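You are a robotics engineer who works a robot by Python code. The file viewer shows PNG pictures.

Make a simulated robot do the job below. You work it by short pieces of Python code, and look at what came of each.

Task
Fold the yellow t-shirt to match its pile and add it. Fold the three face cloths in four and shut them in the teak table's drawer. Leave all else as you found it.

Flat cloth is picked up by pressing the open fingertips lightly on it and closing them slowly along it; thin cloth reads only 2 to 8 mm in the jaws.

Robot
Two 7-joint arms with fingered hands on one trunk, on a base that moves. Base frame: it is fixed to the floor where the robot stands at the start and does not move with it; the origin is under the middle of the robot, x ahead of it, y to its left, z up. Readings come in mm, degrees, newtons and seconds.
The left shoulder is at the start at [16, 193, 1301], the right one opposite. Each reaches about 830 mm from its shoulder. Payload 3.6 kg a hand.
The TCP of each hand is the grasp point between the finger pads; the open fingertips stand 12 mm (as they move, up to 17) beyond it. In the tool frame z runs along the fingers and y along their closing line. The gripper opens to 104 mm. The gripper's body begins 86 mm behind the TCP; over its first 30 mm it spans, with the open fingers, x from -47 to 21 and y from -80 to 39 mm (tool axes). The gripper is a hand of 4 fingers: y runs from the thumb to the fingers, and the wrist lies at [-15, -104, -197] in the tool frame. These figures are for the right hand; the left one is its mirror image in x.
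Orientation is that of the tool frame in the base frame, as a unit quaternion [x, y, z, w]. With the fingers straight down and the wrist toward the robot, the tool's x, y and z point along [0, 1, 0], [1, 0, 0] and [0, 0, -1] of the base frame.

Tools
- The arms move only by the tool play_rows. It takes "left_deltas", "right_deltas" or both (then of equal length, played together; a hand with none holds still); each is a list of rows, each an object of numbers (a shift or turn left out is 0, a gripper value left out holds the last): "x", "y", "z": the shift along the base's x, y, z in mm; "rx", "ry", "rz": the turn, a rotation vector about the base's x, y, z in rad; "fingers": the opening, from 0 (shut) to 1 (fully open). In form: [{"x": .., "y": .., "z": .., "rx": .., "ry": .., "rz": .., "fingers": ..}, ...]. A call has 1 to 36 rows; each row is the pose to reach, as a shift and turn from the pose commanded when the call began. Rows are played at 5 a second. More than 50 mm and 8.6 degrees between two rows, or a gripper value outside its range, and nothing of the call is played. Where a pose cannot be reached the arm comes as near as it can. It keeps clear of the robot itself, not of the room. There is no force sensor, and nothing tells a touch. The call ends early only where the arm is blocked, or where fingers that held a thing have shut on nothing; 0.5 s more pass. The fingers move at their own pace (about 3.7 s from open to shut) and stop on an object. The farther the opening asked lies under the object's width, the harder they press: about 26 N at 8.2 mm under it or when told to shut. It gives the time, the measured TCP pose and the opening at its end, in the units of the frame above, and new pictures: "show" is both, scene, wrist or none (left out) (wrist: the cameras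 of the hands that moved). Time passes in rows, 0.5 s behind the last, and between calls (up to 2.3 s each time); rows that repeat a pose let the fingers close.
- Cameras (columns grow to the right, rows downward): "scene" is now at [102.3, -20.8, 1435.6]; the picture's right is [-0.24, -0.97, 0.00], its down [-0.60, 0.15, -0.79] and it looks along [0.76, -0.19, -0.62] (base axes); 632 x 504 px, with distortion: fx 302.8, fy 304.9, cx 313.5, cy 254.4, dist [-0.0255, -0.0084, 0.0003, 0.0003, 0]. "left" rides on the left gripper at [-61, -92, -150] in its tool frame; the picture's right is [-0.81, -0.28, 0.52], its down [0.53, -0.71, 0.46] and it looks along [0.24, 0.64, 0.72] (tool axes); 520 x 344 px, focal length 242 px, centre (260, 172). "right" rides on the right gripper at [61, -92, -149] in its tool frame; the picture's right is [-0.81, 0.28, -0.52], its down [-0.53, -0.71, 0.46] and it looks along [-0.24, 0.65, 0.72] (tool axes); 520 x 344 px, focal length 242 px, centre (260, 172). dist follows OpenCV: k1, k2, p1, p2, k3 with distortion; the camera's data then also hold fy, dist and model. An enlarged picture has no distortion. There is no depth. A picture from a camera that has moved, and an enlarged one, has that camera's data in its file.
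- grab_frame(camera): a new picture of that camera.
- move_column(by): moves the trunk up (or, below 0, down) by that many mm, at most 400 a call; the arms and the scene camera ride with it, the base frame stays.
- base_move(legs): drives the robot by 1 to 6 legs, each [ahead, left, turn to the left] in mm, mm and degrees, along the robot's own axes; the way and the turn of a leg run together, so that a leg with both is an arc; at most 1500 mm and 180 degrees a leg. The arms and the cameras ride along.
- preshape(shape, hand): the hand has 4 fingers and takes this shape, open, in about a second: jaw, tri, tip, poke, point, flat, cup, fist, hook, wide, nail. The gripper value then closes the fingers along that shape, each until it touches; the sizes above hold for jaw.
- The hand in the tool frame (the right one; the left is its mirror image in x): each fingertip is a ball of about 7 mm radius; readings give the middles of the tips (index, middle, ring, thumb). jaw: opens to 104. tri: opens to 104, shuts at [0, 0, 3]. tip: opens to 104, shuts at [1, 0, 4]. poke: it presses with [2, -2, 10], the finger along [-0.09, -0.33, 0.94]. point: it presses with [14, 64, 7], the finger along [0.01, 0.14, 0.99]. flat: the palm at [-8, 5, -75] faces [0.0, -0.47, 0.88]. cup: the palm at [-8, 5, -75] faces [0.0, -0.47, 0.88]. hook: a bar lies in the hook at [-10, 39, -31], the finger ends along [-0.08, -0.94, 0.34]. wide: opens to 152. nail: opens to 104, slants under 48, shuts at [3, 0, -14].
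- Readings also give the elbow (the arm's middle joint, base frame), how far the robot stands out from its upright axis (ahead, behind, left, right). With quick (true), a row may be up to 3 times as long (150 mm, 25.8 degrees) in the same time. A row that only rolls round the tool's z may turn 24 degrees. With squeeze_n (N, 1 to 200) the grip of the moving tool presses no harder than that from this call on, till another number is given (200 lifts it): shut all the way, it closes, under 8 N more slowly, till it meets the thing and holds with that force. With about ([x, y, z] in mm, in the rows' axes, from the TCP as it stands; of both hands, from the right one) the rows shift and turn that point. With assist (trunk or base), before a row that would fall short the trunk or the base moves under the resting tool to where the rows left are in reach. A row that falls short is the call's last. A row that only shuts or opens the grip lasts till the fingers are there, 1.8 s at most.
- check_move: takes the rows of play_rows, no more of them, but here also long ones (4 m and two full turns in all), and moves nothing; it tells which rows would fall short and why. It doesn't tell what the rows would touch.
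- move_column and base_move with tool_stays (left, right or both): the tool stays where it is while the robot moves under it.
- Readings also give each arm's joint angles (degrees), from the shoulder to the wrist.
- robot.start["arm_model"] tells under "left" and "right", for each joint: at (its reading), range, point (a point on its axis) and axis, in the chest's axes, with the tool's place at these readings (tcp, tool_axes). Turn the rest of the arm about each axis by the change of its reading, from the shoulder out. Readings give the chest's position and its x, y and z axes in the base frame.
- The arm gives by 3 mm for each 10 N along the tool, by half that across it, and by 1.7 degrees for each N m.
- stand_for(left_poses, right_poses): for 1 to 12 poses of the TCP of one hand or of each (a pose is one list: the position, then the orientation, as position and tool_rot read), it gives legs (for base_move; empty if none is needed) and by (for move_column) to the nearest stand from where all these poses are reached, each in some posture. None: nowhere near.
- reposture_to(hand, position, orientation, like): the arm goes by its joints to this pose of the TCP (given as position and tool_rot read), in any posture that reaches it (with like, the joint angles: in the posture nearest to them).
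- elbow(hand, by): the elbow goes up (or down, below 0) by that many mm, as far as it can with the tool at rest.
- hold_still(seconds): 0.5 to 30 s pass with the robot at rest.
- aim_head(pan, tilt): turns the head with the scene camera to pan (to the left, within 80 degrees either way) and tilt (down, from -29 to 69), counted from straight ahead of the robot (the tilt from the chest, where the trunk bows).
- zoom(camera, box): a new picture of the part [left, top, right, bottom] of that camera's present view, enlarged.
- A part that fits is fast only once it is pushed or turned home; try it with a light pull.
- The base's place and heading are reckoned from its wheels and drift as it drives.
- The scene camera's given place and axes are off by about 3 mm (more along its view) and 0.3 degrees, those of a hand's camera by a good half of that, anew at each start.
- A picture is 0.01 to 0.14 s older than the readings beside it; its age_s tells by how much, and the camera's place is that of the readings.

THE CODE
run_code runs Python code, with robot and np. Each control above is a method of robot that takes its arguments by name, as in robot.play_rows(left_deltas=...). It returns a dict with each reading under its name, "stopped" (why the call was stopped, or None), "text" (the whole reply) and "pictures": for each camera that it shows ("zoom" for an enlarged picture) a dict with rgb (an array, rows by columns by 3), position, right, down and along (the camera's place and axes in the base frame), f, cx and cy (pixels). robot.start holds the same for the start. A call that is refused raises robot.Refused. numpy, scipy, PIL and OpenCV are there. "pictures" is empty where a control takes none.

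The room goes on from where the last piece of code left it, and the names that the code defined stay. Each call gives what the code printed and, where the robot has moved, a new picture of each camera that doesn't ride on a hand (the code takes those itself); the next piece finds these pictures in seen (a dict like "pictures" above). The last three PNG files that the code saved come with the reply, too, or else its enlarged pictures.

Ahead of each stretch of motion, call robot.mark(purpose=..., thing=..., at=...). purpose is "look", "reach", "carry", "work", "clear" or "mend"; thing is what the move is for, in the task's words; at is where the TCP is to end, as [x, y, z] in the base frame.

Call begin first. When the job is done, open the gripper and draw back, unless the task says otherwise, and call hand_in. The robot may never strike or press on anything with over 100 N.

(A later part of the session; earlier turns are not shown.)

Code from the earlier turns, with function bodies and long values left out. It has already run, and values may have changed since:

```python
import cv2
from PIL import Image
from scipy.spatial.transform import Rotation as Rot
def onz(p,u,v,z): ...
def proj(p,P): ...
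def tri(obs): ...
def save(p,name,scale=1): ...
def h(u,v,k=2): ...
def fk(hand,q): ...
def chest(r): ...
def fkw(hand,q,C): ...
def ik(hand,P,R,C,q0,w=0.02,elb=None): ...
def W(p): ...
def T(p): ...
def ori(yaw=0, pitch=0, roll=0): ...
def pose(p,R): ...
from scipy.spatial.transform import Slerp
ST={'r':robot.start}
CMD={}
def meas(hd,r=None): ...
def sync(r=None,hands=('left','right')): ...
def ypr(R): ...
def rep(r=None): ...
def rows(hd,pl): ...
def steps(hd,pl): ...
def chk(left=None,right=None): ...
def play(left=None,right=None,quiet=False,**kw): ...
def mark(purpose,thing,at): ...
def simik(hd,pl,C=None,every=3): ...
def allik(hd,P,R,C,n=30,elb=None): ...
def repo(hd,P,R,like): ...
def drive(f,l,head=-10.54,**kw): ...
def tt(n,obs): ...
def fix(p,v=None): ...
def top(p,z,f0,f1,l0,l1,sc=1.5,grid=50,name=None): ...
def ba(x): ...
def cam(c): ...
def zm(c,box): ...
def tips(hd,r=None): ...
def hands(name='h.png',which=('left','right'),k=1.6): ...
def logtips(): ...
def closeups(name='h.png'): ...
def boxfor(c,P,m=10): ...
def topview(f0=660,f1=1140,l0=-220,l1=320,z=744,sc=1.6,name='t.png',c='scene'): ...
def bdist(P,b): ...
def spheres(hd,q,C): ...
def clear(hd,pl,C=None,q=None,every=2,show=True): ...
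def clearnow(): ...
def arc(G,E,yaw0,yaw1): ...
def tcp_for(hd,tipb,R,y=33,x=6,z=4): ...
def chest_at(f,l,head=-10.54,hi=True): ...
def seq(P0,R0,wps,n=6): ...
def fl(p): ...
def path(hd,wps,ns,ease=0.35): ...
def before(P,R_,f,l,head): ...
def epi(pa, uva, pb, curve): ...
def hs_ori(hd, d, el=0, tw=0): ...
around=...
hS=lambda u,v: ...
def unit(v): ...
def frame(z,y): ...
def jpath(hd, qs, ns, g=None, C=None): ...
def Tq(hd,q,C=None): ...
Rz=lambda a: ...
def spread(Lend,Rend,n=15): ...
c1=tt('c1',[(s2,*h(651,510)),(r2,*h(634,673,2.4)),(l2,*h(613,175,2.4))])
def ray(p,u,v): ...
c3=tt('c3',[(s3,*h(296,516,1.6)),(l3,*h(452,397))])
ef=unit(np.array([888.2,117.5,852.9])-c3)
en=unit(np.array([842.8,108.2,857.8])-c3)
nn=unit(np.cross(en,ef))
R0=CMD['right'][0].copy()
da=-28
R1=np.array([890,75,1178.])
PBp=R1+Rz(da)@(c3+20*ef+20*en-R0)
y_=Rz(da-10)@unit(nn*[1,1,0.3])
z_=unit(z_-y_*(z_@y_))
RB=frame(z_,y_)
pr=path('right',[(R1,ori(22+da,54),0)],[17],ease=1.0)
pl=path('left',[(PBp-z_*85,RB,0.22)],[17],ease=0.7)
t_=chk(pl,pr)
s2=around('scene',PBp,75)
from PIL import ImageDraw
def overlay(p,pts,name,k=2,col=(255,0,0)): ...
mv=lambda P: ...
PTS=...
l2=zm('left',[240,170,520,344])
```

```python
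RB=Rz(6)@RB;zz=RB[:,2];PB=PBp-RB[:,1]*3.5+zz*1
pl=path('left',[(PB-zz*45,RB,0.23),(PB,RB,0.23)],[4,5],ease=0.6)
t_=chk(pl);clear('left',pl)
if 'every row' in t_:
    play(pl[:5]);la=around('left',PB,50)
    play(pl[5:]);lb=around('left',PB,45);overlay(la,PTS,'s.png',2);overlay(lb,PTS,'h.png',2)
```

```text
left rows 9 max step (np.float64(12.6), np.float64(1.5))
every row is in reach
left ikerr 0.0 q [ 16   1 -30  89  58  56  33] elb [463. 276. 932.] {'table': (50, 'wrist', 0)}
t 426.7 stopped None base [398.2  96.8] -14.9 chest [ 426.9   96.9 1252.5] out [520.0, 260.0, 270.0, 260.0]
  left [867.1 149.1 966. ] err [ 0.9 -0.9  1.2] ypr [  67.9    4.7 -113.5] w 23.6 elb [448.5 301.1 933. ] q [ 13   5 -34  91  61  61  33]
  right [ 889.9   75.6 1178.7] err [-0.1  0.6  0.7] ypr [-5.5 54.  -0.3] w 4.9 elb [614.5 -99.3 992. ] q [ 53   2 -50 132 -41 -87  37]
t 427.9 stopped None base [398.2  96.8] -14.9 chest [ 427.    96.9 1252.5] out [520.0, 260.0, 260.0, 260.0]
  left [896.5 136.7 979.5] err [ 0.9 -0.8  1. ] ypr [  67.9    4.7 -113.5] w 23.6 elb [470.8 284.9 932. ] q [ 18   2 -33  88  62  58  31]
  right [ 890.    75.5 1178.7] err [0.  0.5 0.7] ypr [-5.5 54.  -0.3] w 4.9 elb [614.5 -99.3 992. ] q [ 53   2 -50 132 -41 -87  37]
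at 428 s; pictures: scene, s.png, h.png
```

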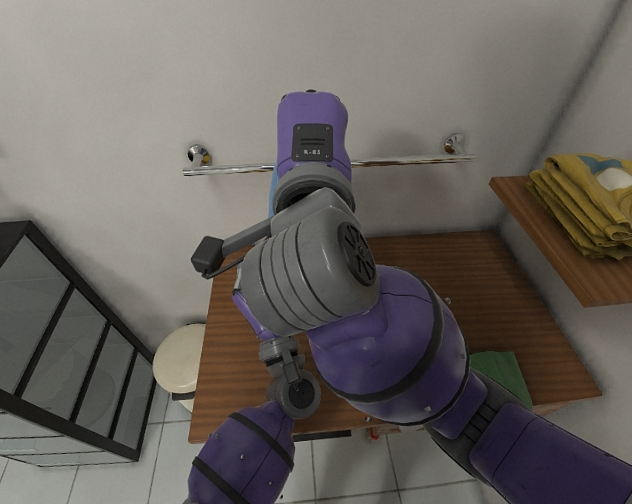

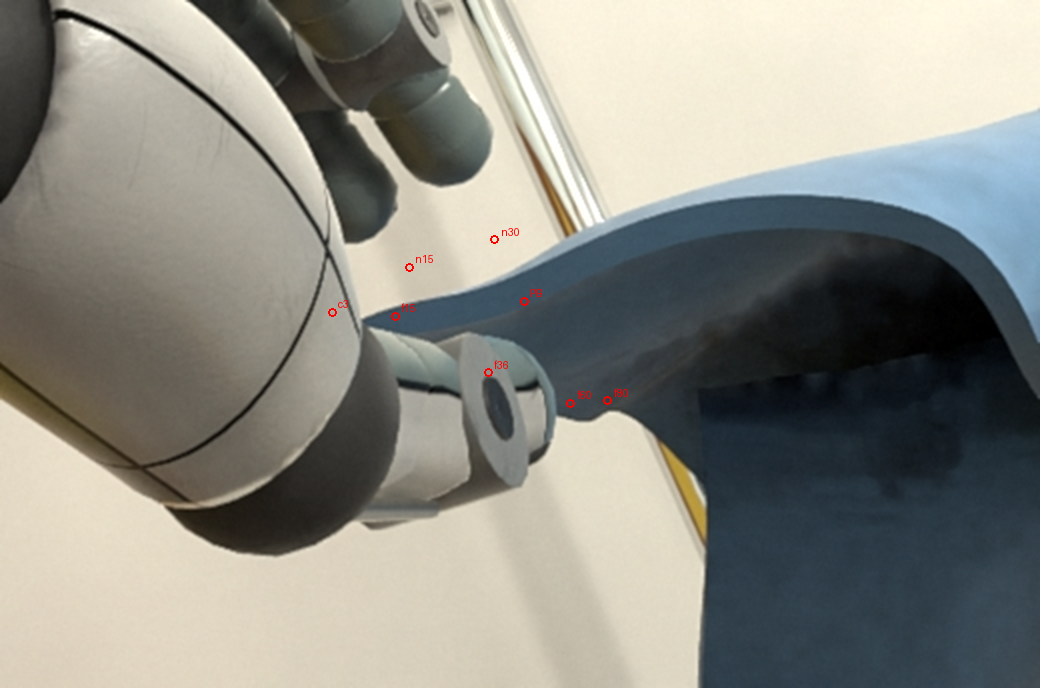

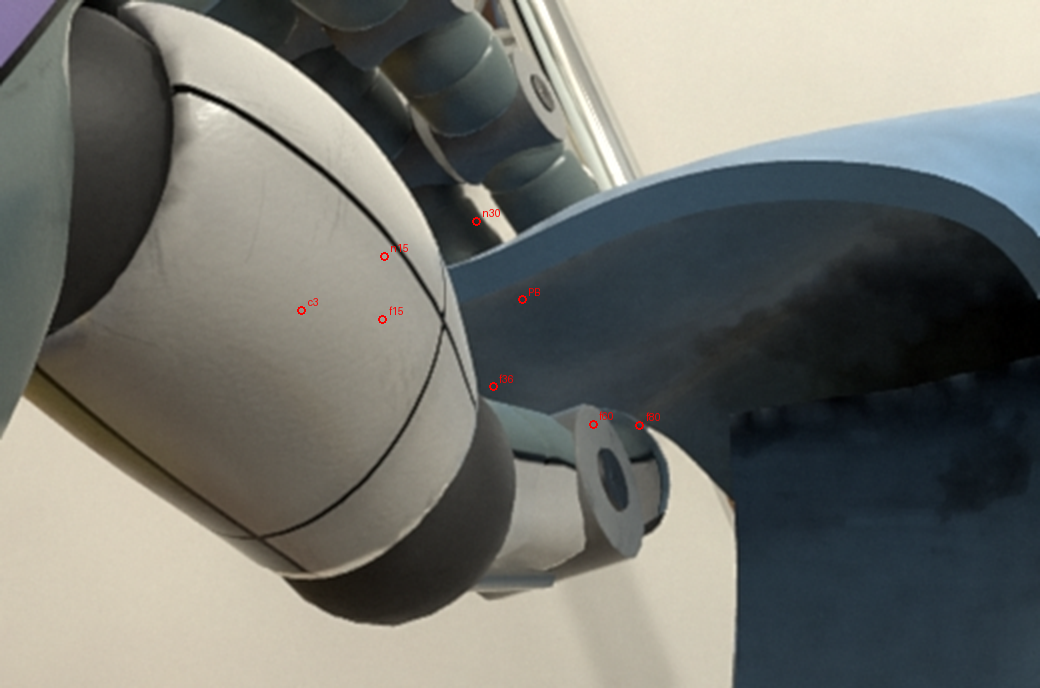

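```python
mark('work','blue face cloth',PB);play([(PB,RB,0.0)])
save(around('left',PB,45),'h.png',1.8);print(tips('left').round(1))
```

```text
t 429.8 stopped None base [398.2  96.8] -14.9 chest [ 426.9   97.  1252.5] out [520.0, 260.0, 260.0, 260.0]
  left [896.1 136.7 979.4] err [ 0.5 -0.8  0.9] ypr [  67.9    4.7 -113.5] w 0.0 elb [470.8 284.9 932. ] q [ 18   2 -33  88  62  58  31]
  right [ 889.9   75.6 1178.7] err [-0.1  0.6  0.7] ypr [-5.5 54.  -0.3] w 4.9 elb [614.5 -99.3 992. ] q [ 53   2 -50 132 -41 -87  37]
[[900.1 139.9 987.5]
 [906.8 135.6 970.1]
 [907.7 135.7 954.5]
 [895.8 125.9 980.1]]
at 430 s; pictures: scene, h.png
```

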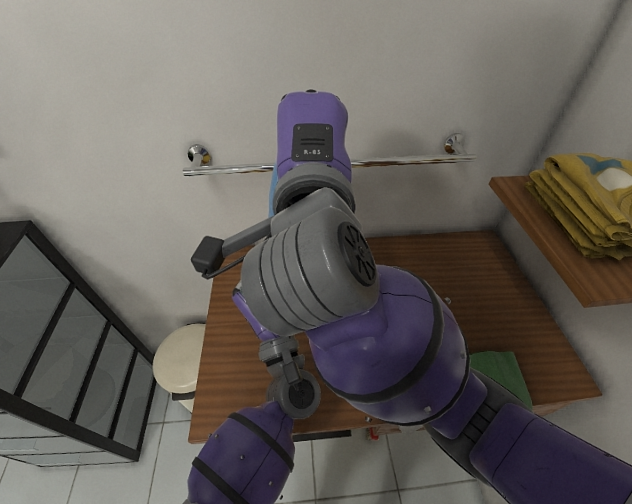

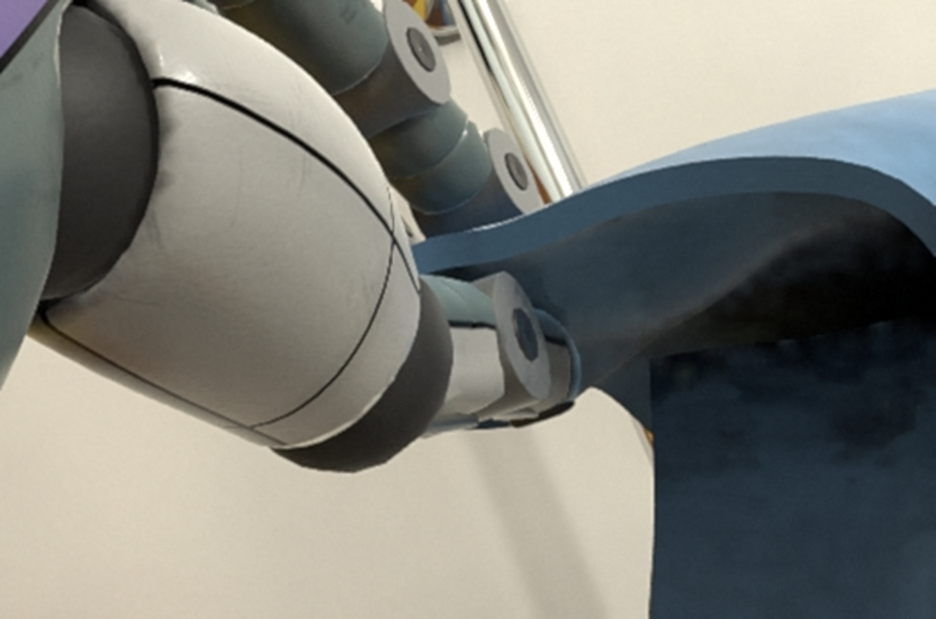

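```python
RL2=ori(-10,50,-12);sl=Slerp([0,1],Rot.from_matrix(np.array([RB,RL2])));print(np.degrees(Rot.from_matrix(RL2@RB.T).magnitude()))
pl=path('left',[((900,160,1015),sl(0.35).as_matrix(),0),((908,155,1065),sl(0.7).as_matrix(),0),((912,135,1102),RL2,0)],[7,7,8],ease=0.9)
pr=path('right',[((890,15,1095),ori(6,52),0.0),((878,-22,1040),ori(10,48),0.28),((835,-55,975),ori(8,36,22),0.3),((805,-35,935),ori(0,22,42),0.24)],[6,5,5,6],ease=0.7)
print([round(float(np.linalg.norm(a[0]-b[0]))) for a,b in zip(pl,pr)])
t_=chk(pl,pr);clear('right',pr);simik('left',pl)
```

```text
94.54684267741193
[203, 193, 182, 174, 169, 168, 168, 169, 172, 176, 182, 192, 205, 219, 232, 241, 247, 251, 254, 257, 259, 261]
left rows 22 max step (np.float64(8.0), np.float64(4.7))
right rows 22 max step (np.float64(21.0), np.float64(4.8))
every row is in reach
right ikerr 0.0 q [ 20  59 -34 125  13 -16  76] elb [ 436. -358. 1073.] {'shelf': (58, 'wrist', 21)}
0 [ 17.   4. -32.  91.  61.  56.  28.] 0.0 elb [466.5 295.  932.5]
3 [ 14.  10. -29. 100.  63.  45.  15.] 0.0 elb [453.6 326.5 934.8]
6 [ 11.  12. -23. 110.  68.  31.  -2.] 0.0 elb [440.3 342.7 937.8]
9 [  7.   1. -10. 118.  73.   6. -25.] 0.0 elb [418.8 291.7 935. ]
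12 [  9. -16.   3. 126.  49. -23. -22.] 0.0 elb [425.8 203.7 945.7]
15 [ 14. -20.   5. 131.  35. -37. -21.] 0.0 elb [448.4 183.6 950.3]
18 [ 19. -21.   3. 134.  23. -48. -20.] 0.0 elb [473.9 175.8 953.3]
21 [ 24. -20.   0. 136.  15. -58. -22.] 0.0 elb [498.7 176.7 955.2]
at 431 s; pictures: scene
```

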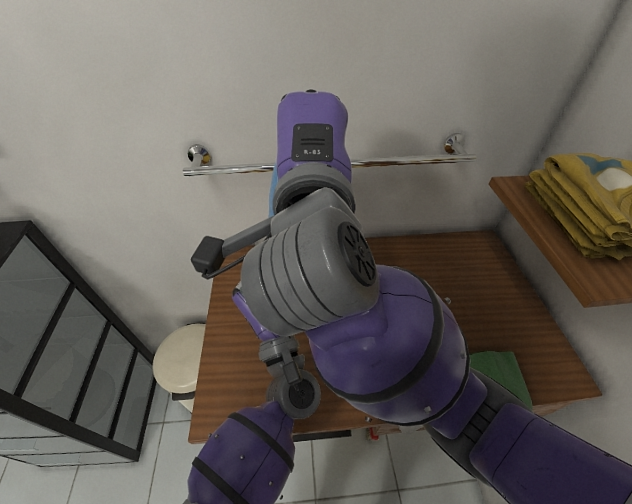

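```python
mark('work','blue face cloth',pl[-1][0]);play(pl,pr);hands()
```

```text
t 436.1 stopped None base [398.2  96.8] -14.9 chest [ 426.8   97.  1252.5] out [530.0, 260.0, 480.0, 530.0]
  left [ 912.9  134.6 1102. ] err [ 0.9 -0.4  0. ] ypr [ -9.9  49.8 -11.9] w 0.0 elb [ 625.4  492.7 1075. ] q [  57   48  -55  136  164   60 -103]
  right [804.8 -34.5 935.9] err [-0.2  0.5  0.9] ypr [-0.1 22.1 42. ] w 26.2 elb [ 435.7 -357.3 1073. ] q [ 20  59 -34 126  12 -16  77]
at 436 s; pictures: scene, h.png
```

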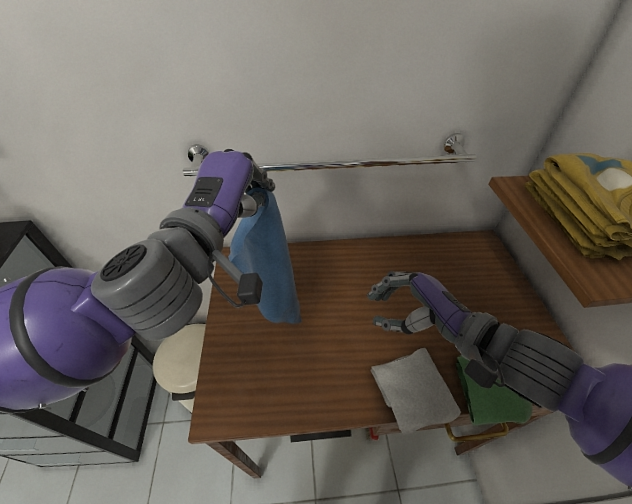

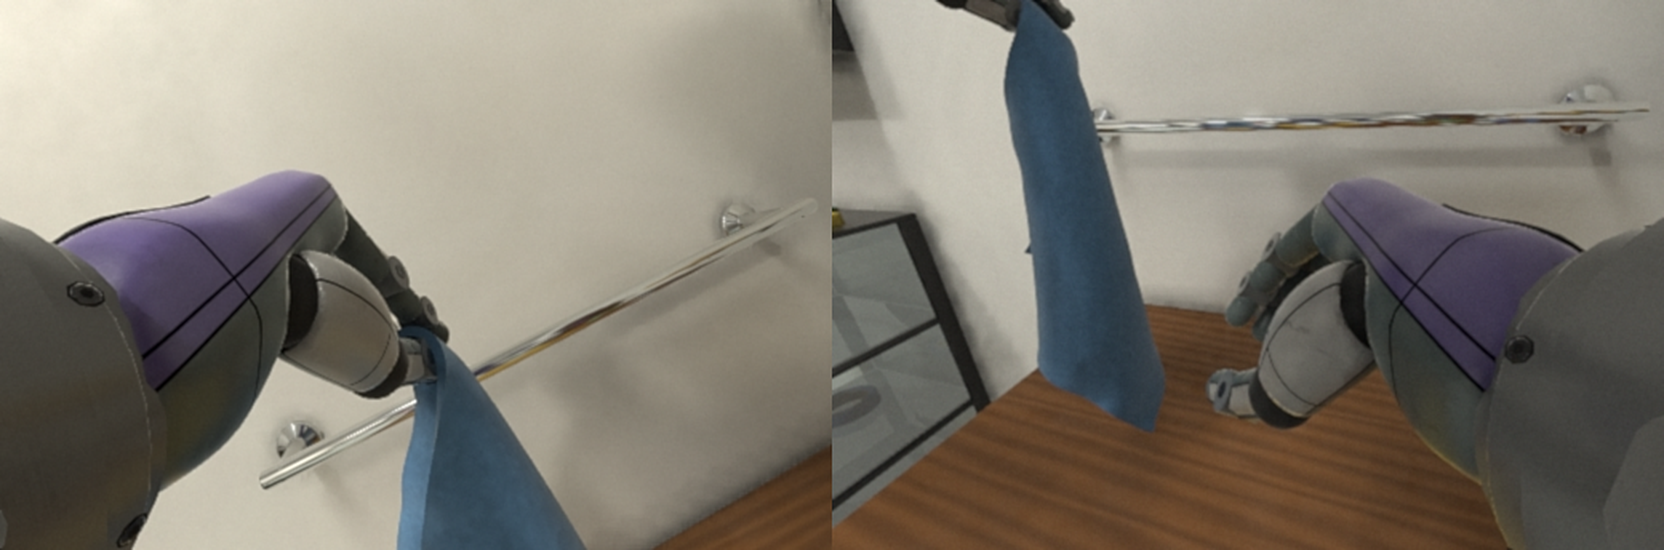

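```python
s2=around('scene',(905,130,890),135);r2=around('right',(905,130,900),115);save(s2,'s.png',2);save(r2,'h.png',2.4)
```

```text
at 438 s; pictures: s.png, h.png
```

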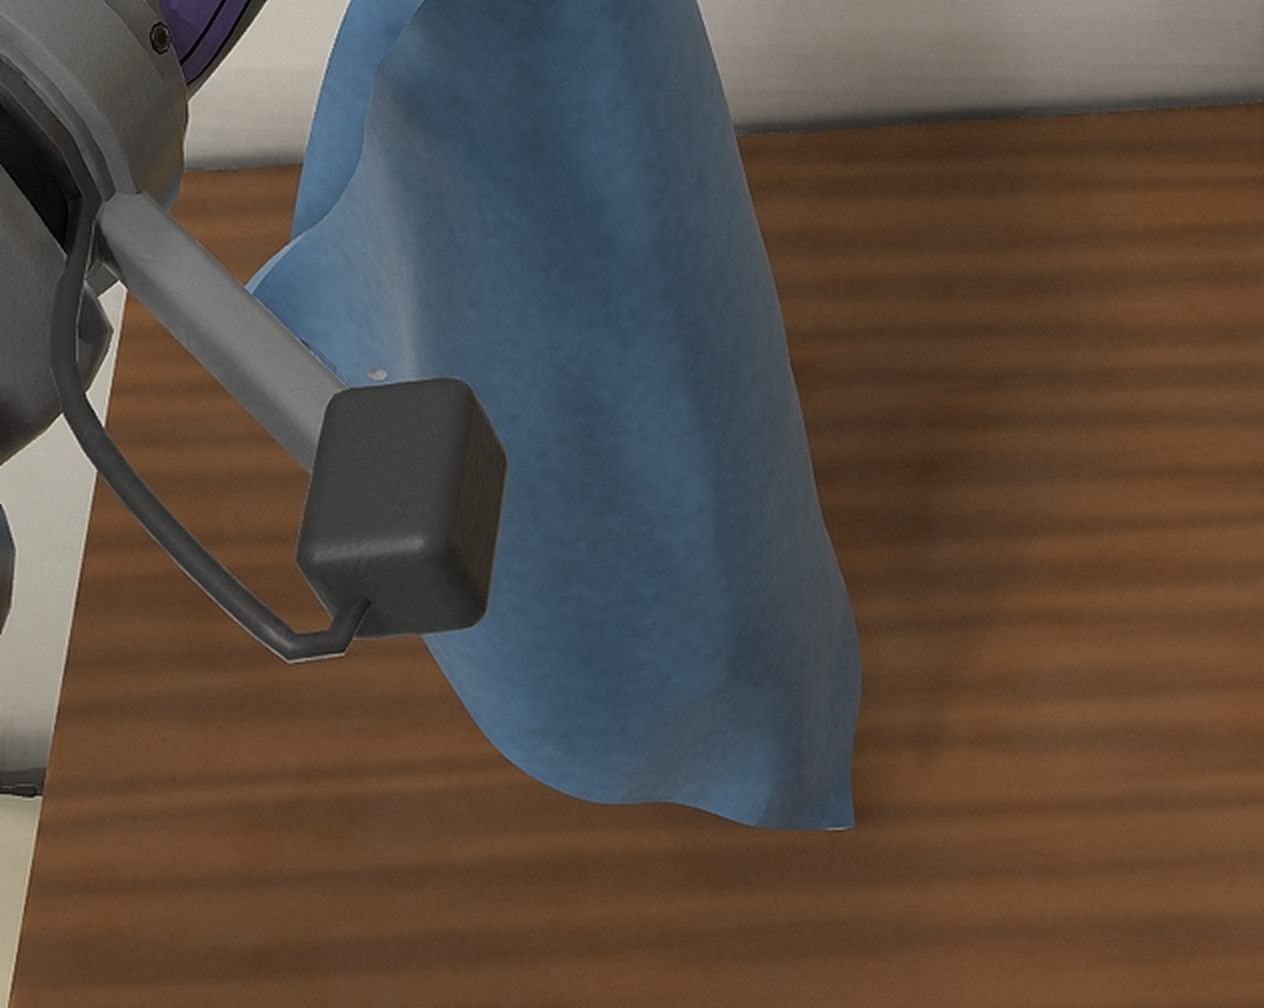

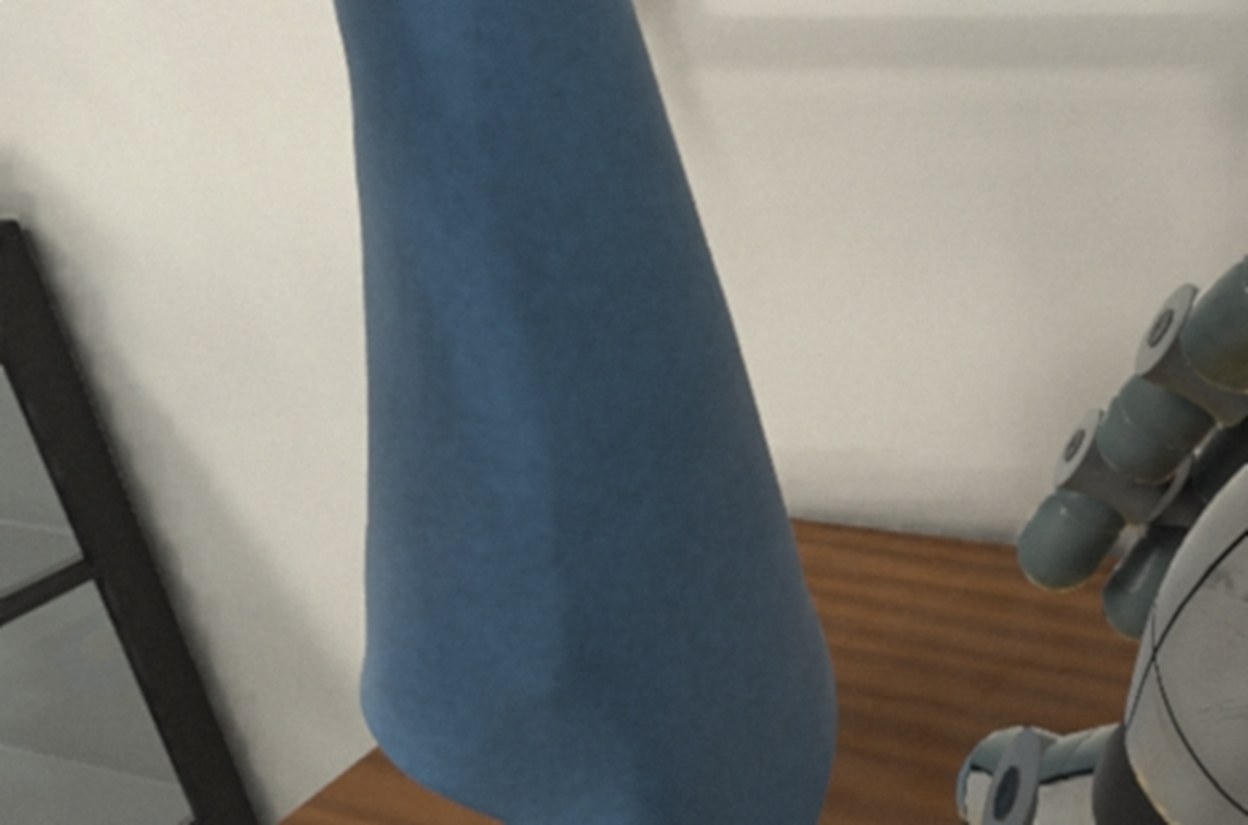

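```python
s3=around('scene',(890,95,810),75);r3=zm('right',[110,190,230,290]);save(s3,'s.png',1.6);save(r3,'h.png',2)
```

```text
at 440 s; pictures: s.png, h.png
```

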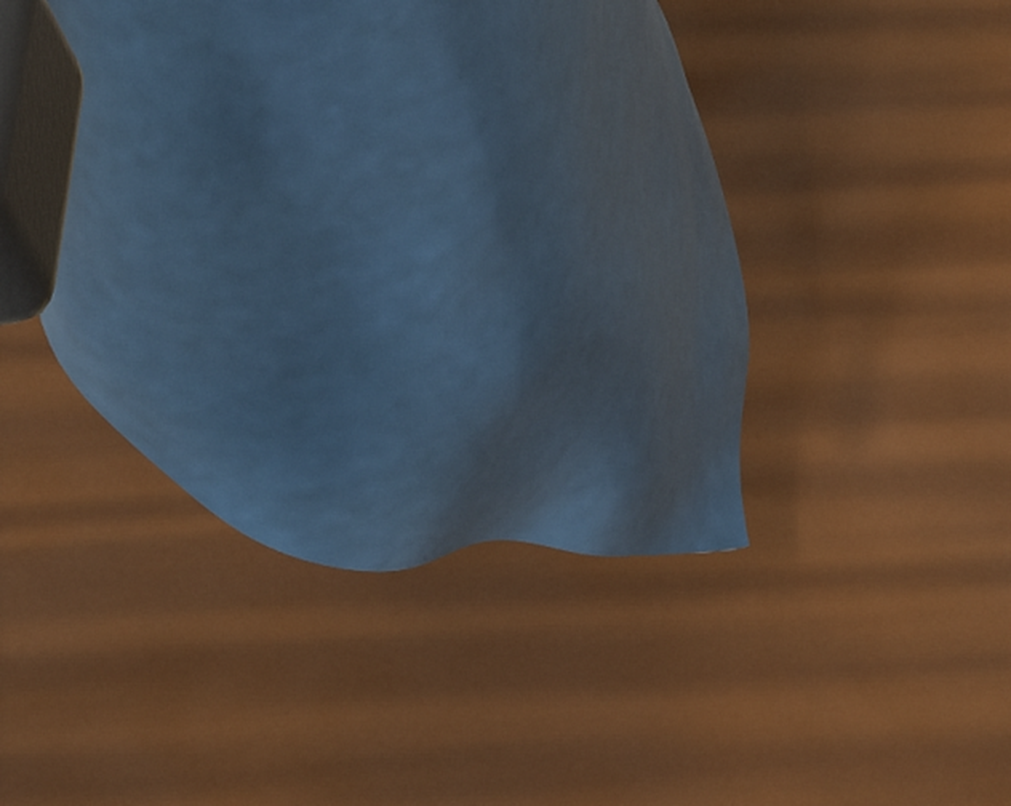

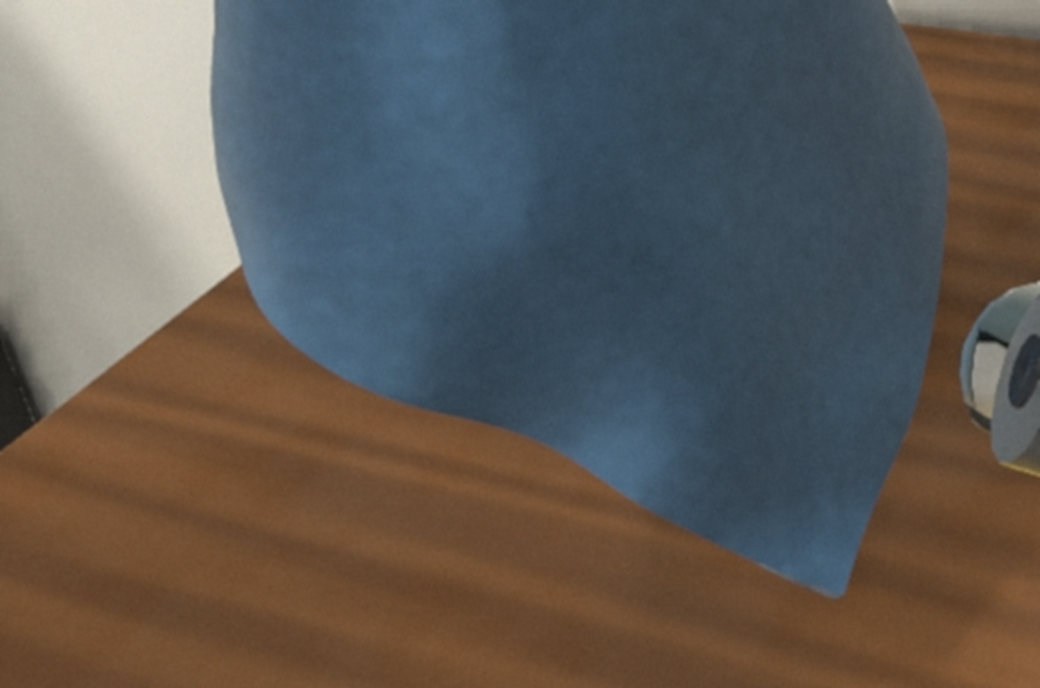

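```python
D=tt('D',[(s3,*h(748,546,1.6)),(r3,*h(843,596))])
e=[h(u,v) for u,v in [(843,596),(760,565),(640,502),(540,443),(440,413),(340,377),(270,320),(240,260)]]
for uv in [(690,553),(620,556),(560,548),(500,541),(400,570),(280,550)]: print('near',epi(s3,h(*uv,1.6),r3,e))
e=[h(u,v) for u,v in [(845,594),(875,510),(910,425),(935,310),(947,180),(930,90),(890,0)]]
for uv in [(741,490),(742,430),(748,350),(742,270),(720,170)]: print('far',epi(s3,h(*uv,1.6),r3,e))
```

```text
D [870.8  53.7 779.4] [0.1 0.1]
near (array([865.1,  64.8, 788.7]), 0.0)
near (array([851.2,  78. , 814.2]), 0.0)
near (array([849.2,  88.2, 821.8]), 0.0)
near (array([846.8,  98.3, 829.8]), 0.1)
near (array([817.1, 112.9, 875.4]), 0.0)
near (array([840.9, 134.1, 842.2]), 0.0)
far (array([880.8,  54.1, 782.7]), 0.0)
far (array([889.7,  53.2, 788.8]), 0.1)
far (array([901. ,  51.1, 798.3]), 0.1)
far (array([911.8,  51.4, 808.4]), 0.0)
far (array([927. ,  54.3, 819.4]), 0.1)
at 440 s; pictures: none, as the robot has not moved
```

```python
ef=unit(np.array([897,52,795.])-D);en=unit(np.array([854,74,806.])-D);nn=unit(np.cross(en,ef));print(ef,en,nn)
L0=CMD['left'][0].copy();da=-35;L1=np.array([940,130,1245.]);mv=lambda P:L1+Rz(da)@(np.array(P,float)-L0)
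PAp=mv(D+20*ef+20*en)
y_=Rz(da)@unit(nn+[0,0,-0.12]);z_=Rz(da)@unit(en+0.6*ef);z_=unit(z_-y_*(z_@y_));RA=frame(z_,y_);print(PAp,z_,y_,'wrist',PAp-104*y_-197*z_)
pl=path('left',[(L1,ori(-10+da,52,-12),0)],[20],ease=1.0)
pre=PAp-z_*45-np.array([25,35,-18.])
pr=path('right',[(pre,RA,0.22)],[20],ease=0.7);print(pre)
t_=chk(pl,pr);clear('right',pr);clear('left',pl);simik('right',pr)
clear('right',path('right',[(pre,RA,0.22),(PAp-z_*42,RA,0.22),(PAp,RA,0.22)],[20,4,5]))
```

```text
[ 0.9 -0.1  0.5] [-0.4  0.5  0.7] [ 0.3  0.8 -0.4]
[871.9  90.3 946.8] [0.4 0.4 0.8] [ 0.7  0.5 -0.5] wrist [724.9 -34.7 835.5]
[830.   38.1 926.8]
left rows 20 max step (np.float64(10.9), np.float64(1.8))
right rows 20 max step (np.float64(5.2), np.float64(6.8))
every row is in reach
right ikerr 0.0 q [ 40  33 -74  81  48  54 161] elb [ 519. -249.  987.] {'shelf': (27, 'fore', 4), 'table': (10, 'wrist', 19)}
left ikerr 0.0 q [ 124   63 -101  115  158    1  -55] elb [ 641.  541. 1280.] {}
0 [ 22.  61. -37. 123.  17. -11.  79.] 0.0 elb [ 441.3 -361.3 1078.4]
3 [ 33.  62. -50. 115.  28.   3.  90.] 0.0 elb [ 464.7 -365.6 1088.6]
6 [ 42.  60. -63. 106.  31.  17. 105.] 0.0 elb [ 489.5 -358.1 1083.3]
9 [ 45.  54. -70.  98.  34.  28. 120.] 0.0 elb [ 507.6 -339.5 1063.2]
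12 [ 45.  47. -74.  90.  37.  39. 133.] 0.0 elb [ 519.7 -314.1 1038.2]
15 [ 44.  41. -75.  84.  42.  47. 145.] 0.0 elb [ 525.5 -285.4 1014.1]
18 [ 41.  35. -76.  81.  47.  53. 157.] 0.0 elb [ 524.5 -258.3  994. ]
19 [ 40.  33. -76.  81.  49.  55. 160.] 0.0 elb [ 522.8 -250.6  988.6]
right ikerr 0.0 q [ 44  25 -73  77  49  48 159] elb [ 549. -211.  979.] {'shelf': (27, 'fore', 4), 'table': (-3, 'wrist', 22)}
at 443 s; pictures: scene
```

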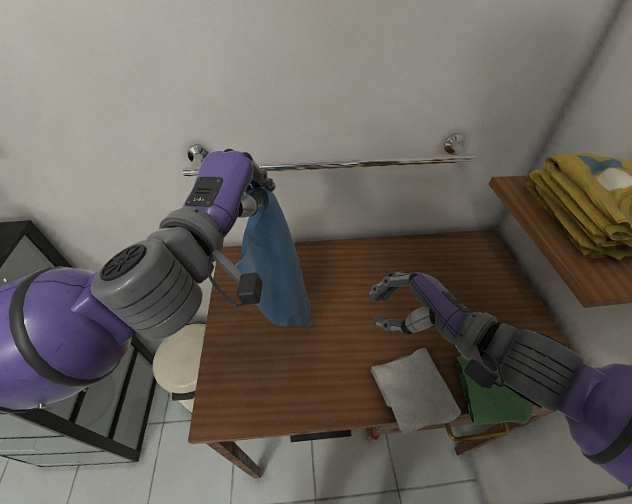

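```python
da=-42;L1=np.array([945,175,1285.]);mv=lambda P:L1+Rz(da)@(np.array(P,float)-L0)
PAp=mv(D+20*ef+20*en)
y_=Rz(da)@unit(nn+[0,0,-0.1]);z_=Rz(da)@unit(en+0.4*ef);z_=unit(z_-y_*(z_@y_));RA=frame(z_,y_);print(PAp,z_,y_,'wrist',PAp-104*y_-197*z_)
pl=path('left',[(L1,ori(-10+da,52,-12),0)],[20],ease=1.0)
pre=PAp-z_*50-np.array([18,30,-15.])
pr=path('right',[((800,-5,945),Slerp([0,1],Rot.from_matrix(np.array([CMD['right'][1],RA])))(0.5).as_matrix(),0.22),(pre,RA,0.22)],[10,10],ease=0.7);print(pre)
t_=chk(pl,pr);clear('right',pr);clear('left',pl)
clear('right',pr+[(PAp-z_*42,RA,0.22),(PAp-z_*42,RA,0.22),(PAp,RA,0.22)],every=1)
```

```text
[872.6 143.9 986.8] [0.3 0.5 0.8] [ 0.8  0.4 -0.5] wrist [730.7  11.3 877.7]
[838.7  90.6 960.5]
left rows 20 max step (np.float64(14.2), np.float64(2.1))
right rows 20 max step (np.float64(13.7), np.float64(6.4))
every row is in reach
right ikerr 0.0 q [ 39  29 -69  86  47  44 148] elb [ 522. -230.  977.] {'shelf': (31, 'fore', 4), 'table': (44, 'wrist', 19)}
left ikerr 0.0 q [121  66 -90 104 162 -21 -57] elb [ 629.  550. 1274.] {}
right ikerr 0.0 q [ 43  20 -68  84  51  37 144] elb [ 550. -189.  971.] {'shelf': (31, 'fore', 5), 'table': (36, 'wrist', 21)}
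at 445 s; pictures: scene
```

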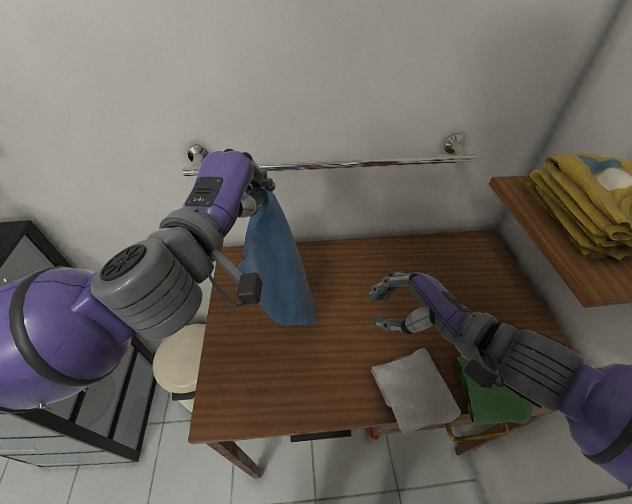

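```python
s2=around('scene',(905,120,900),150);save(s2,'s.png',1.6);hands()
```

```text
at 445 s; pictures: s.png, h.png
```

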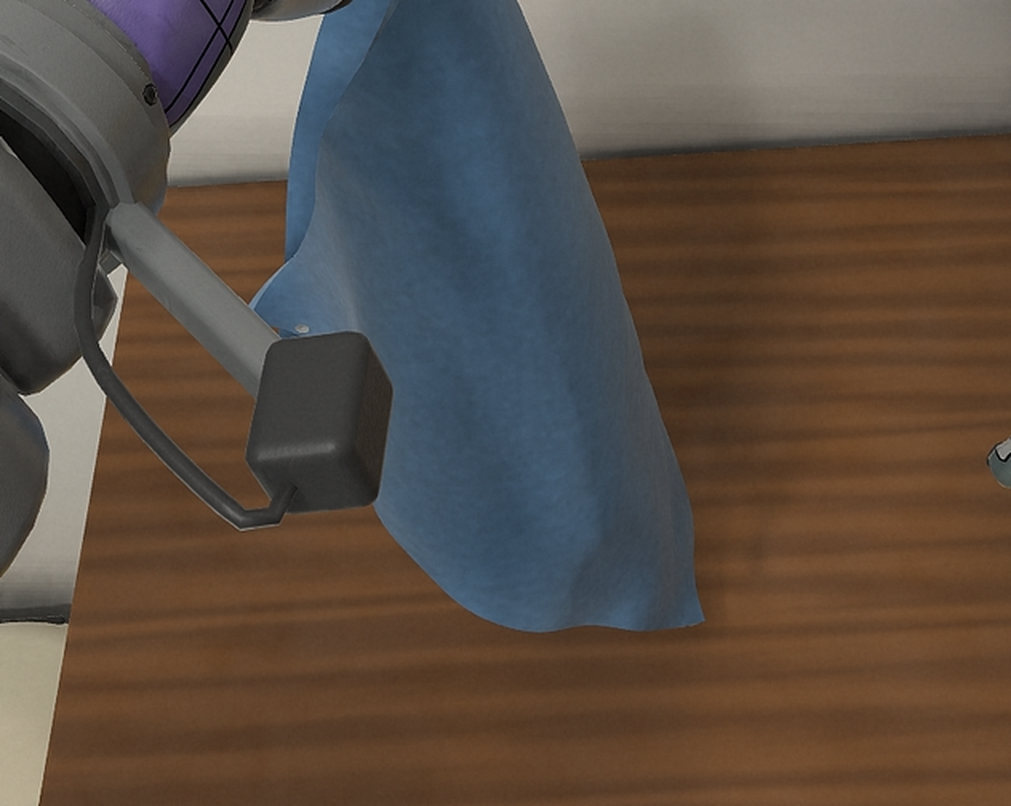

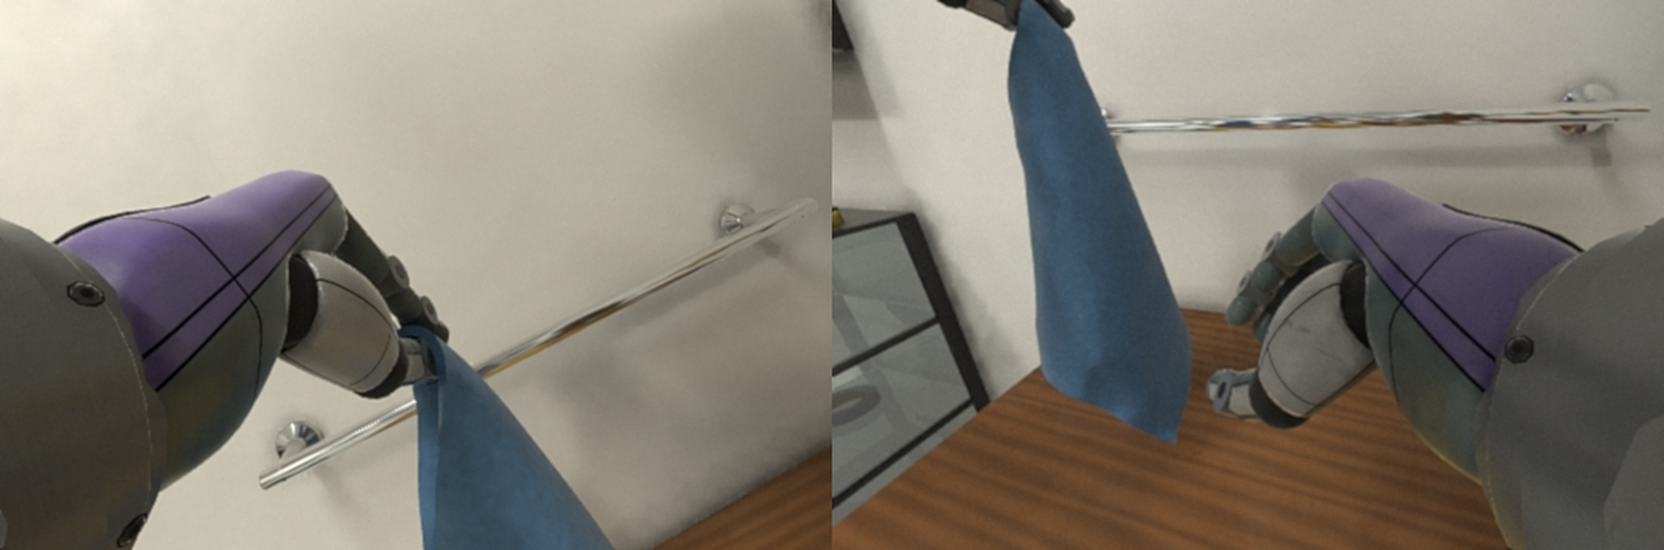

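```python
mark('reach','blue face cloth',PAp);play(pl,pr);hands()
```

```text
t 449.4 stopped None base [398.2  96.8] -14.9 chest [ 427.5   97.  1251.5] out [580.0, 260.0, 530.0, 400.0]
  left [ 946.3  174.2 1285.1] err [ 1.3 -0.8  0.1] ypr [-52.2  51.8 -11.9] w 0.0 elb [ 634.4  548.3 1256. ] q [112  66 -79 104 150 -22 -46]
  right [838.2  91.4 960.8] err [-0.4  0.7  0.3] ypr [ 27.4 -31.2 164.8] w 23.9 elb [ 528.6 -233.2  980. ] q [ 40  30 -72  87  51  45 146]
at 449 s; pictures: scene, h.png
```

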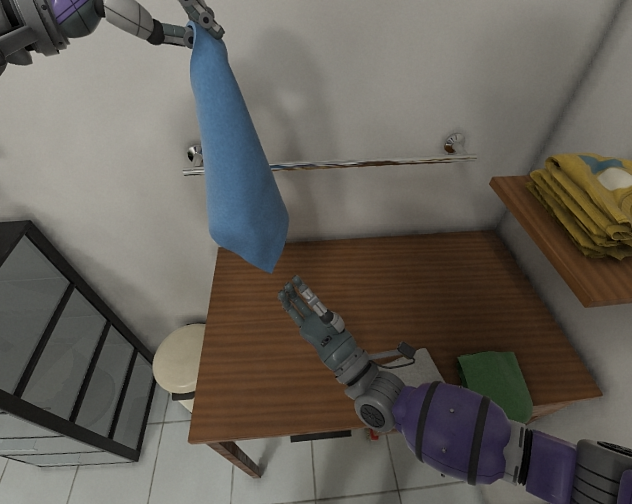

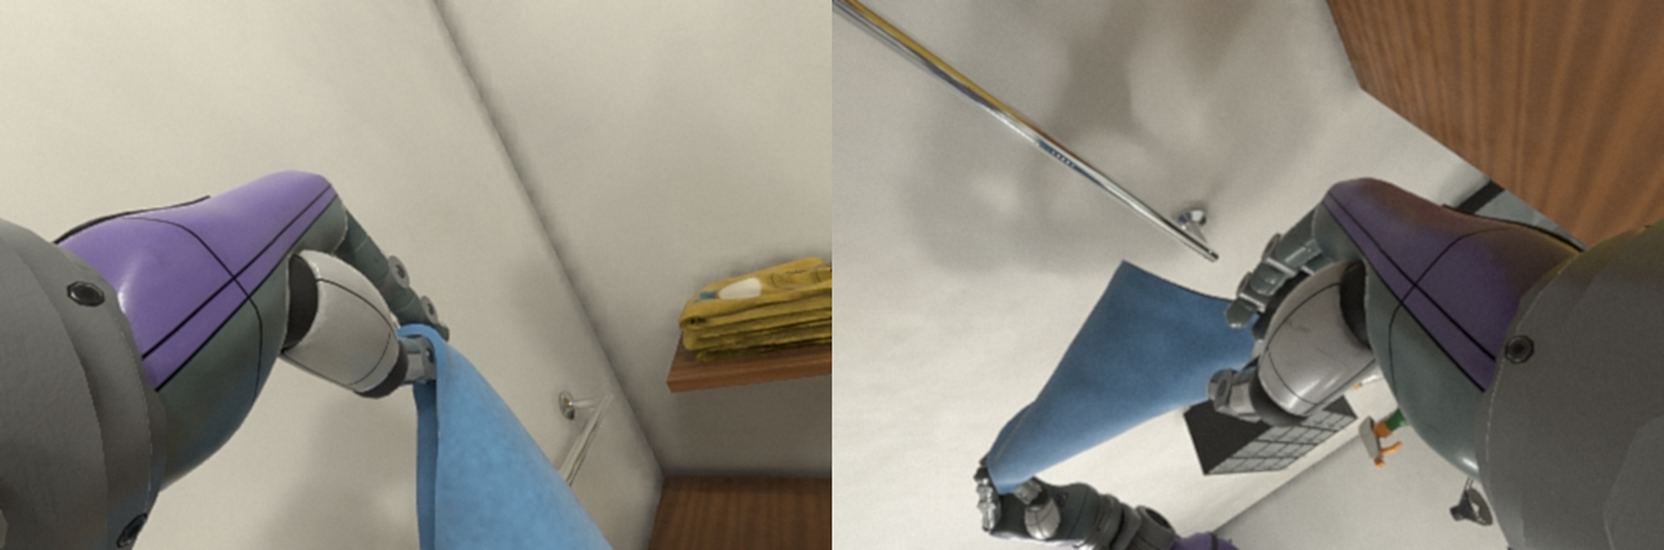

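```python
s2=around('scene',PAp,75);r2=around('right',PAp,50);save(s2,'s.png',1.6);save(r2,'h.png',2)
```

```text
at 450 s; pictures: s.png, h.png
```

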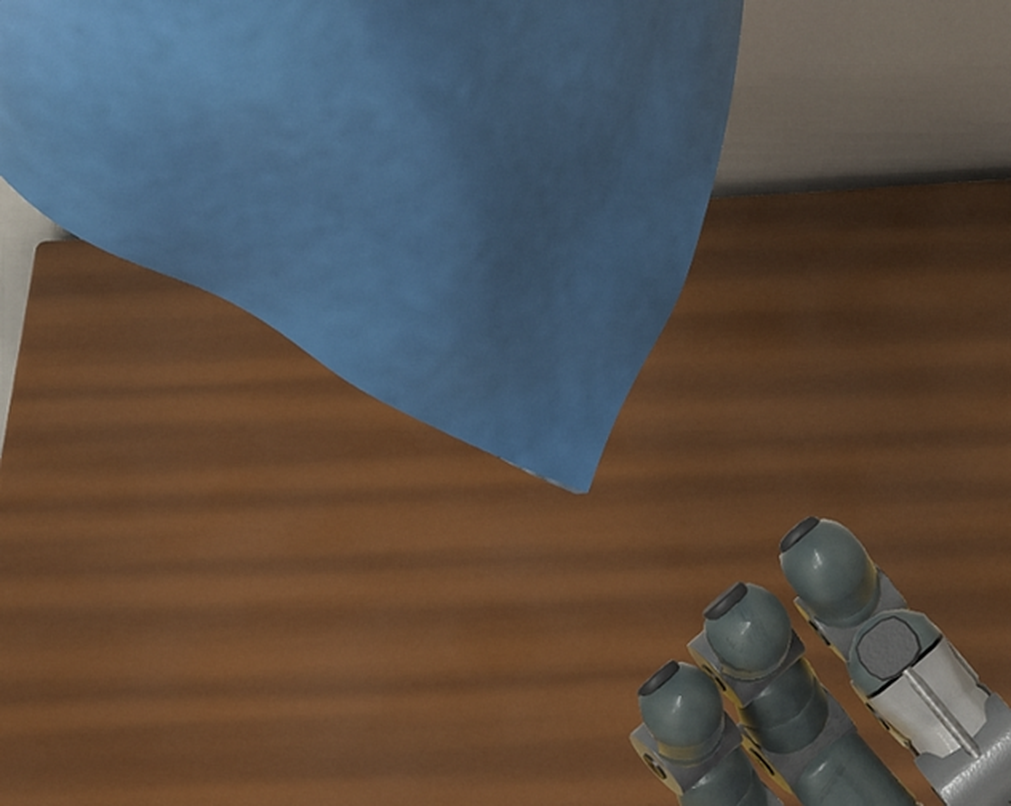

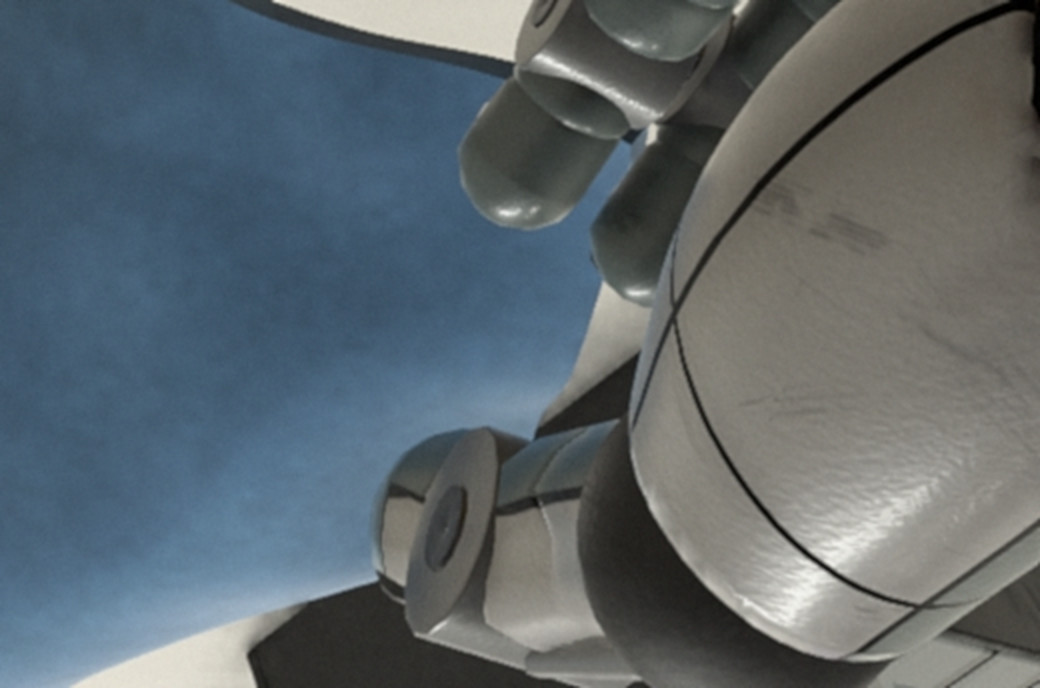

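```python
D2=tt('D',[(s2,*h(586,492,1.6)),(r2,*h(645,135))]);print('pred',mv(D))
e=[h(u,v) for u,v in [(645,135),(510,72),(380,42),(230,0)]]
for uv in [(615,415),(660,335),(690,260)]: print('right edge',epi(s2,h(*uv,1.6),r2,e))
e=[h(u,v) for u,v in [(645,135),(600,285),(575,370),(540,425)]]
for uv in [(500,457),(400,410),(320,362),(230,300)]: print('left edge',epi(s2,h(*uv,1.6),r2,e))
s3=around('scene',PAp,75);save(s3,'s.png',1.6)
```

```text
D [874.8 134.6 955.8] [0.6 0.6]
pred [860.  142.2 962.4]
right edge (array([885.4, 129.4, 962.3]), 0.1)
right edge (array([895.6, 120.9, 970.9]), 0.0)
right edge (array([904.9, 114.9, 979.6]), 0.0)
left edge (array([861. , 145.6, 982.7]), 0.4)
left edge (array([868.2, 161. , 988.3]), 1.0)
left edge (array([874.9, 173.5, 993.5]), 0.8)
left edge (array([883. , 187.9, 999.7]), 0.0)
at 450 s; pictures: s.png
```

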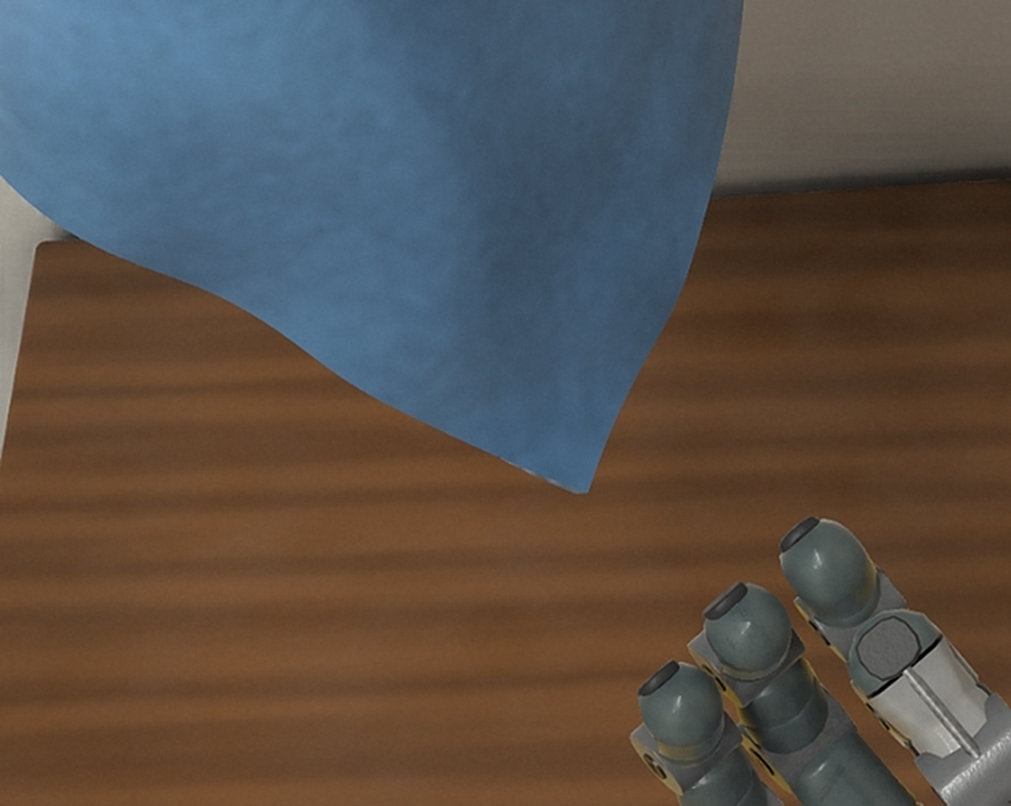

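```python
ims=[]
for k in range(4):
    r=robot.hold_still(seconds=0.75);ST['r']=r
    p=around('scene',PAp,75);ims.append(p);a=p['rgb'].astype(int);m=(a[...,2]>a[...,0]+25)&(a[...,2]>70);m[:,:200]=False
    m=cv2.erode(m.astype(np.uint8),np.ones((3,3)));n_,lab=cv2.connectedComponents(m);big=lab==np.argmax(np.bincount(lab[lab>0]))
    vv,uu=np.nonzero(big);i=np.argmax(vv+0.3*uu);print(r['time_s'],uu[i],vv[i],T(onz(p,uu[i],vv[i],956)))
```

```text
450.8 359 307 [874.2 136.9 956. ]
451.6 366 305 [874.8 135.  956. ]
452.4 359 307 [874.2 136.9 956. ]
453.2 362 307 [874.2 136.1 956. ]
at 453 s; pictures: scene, 800_zoom.png, 803_zoom.png, 806_zoom.png
```

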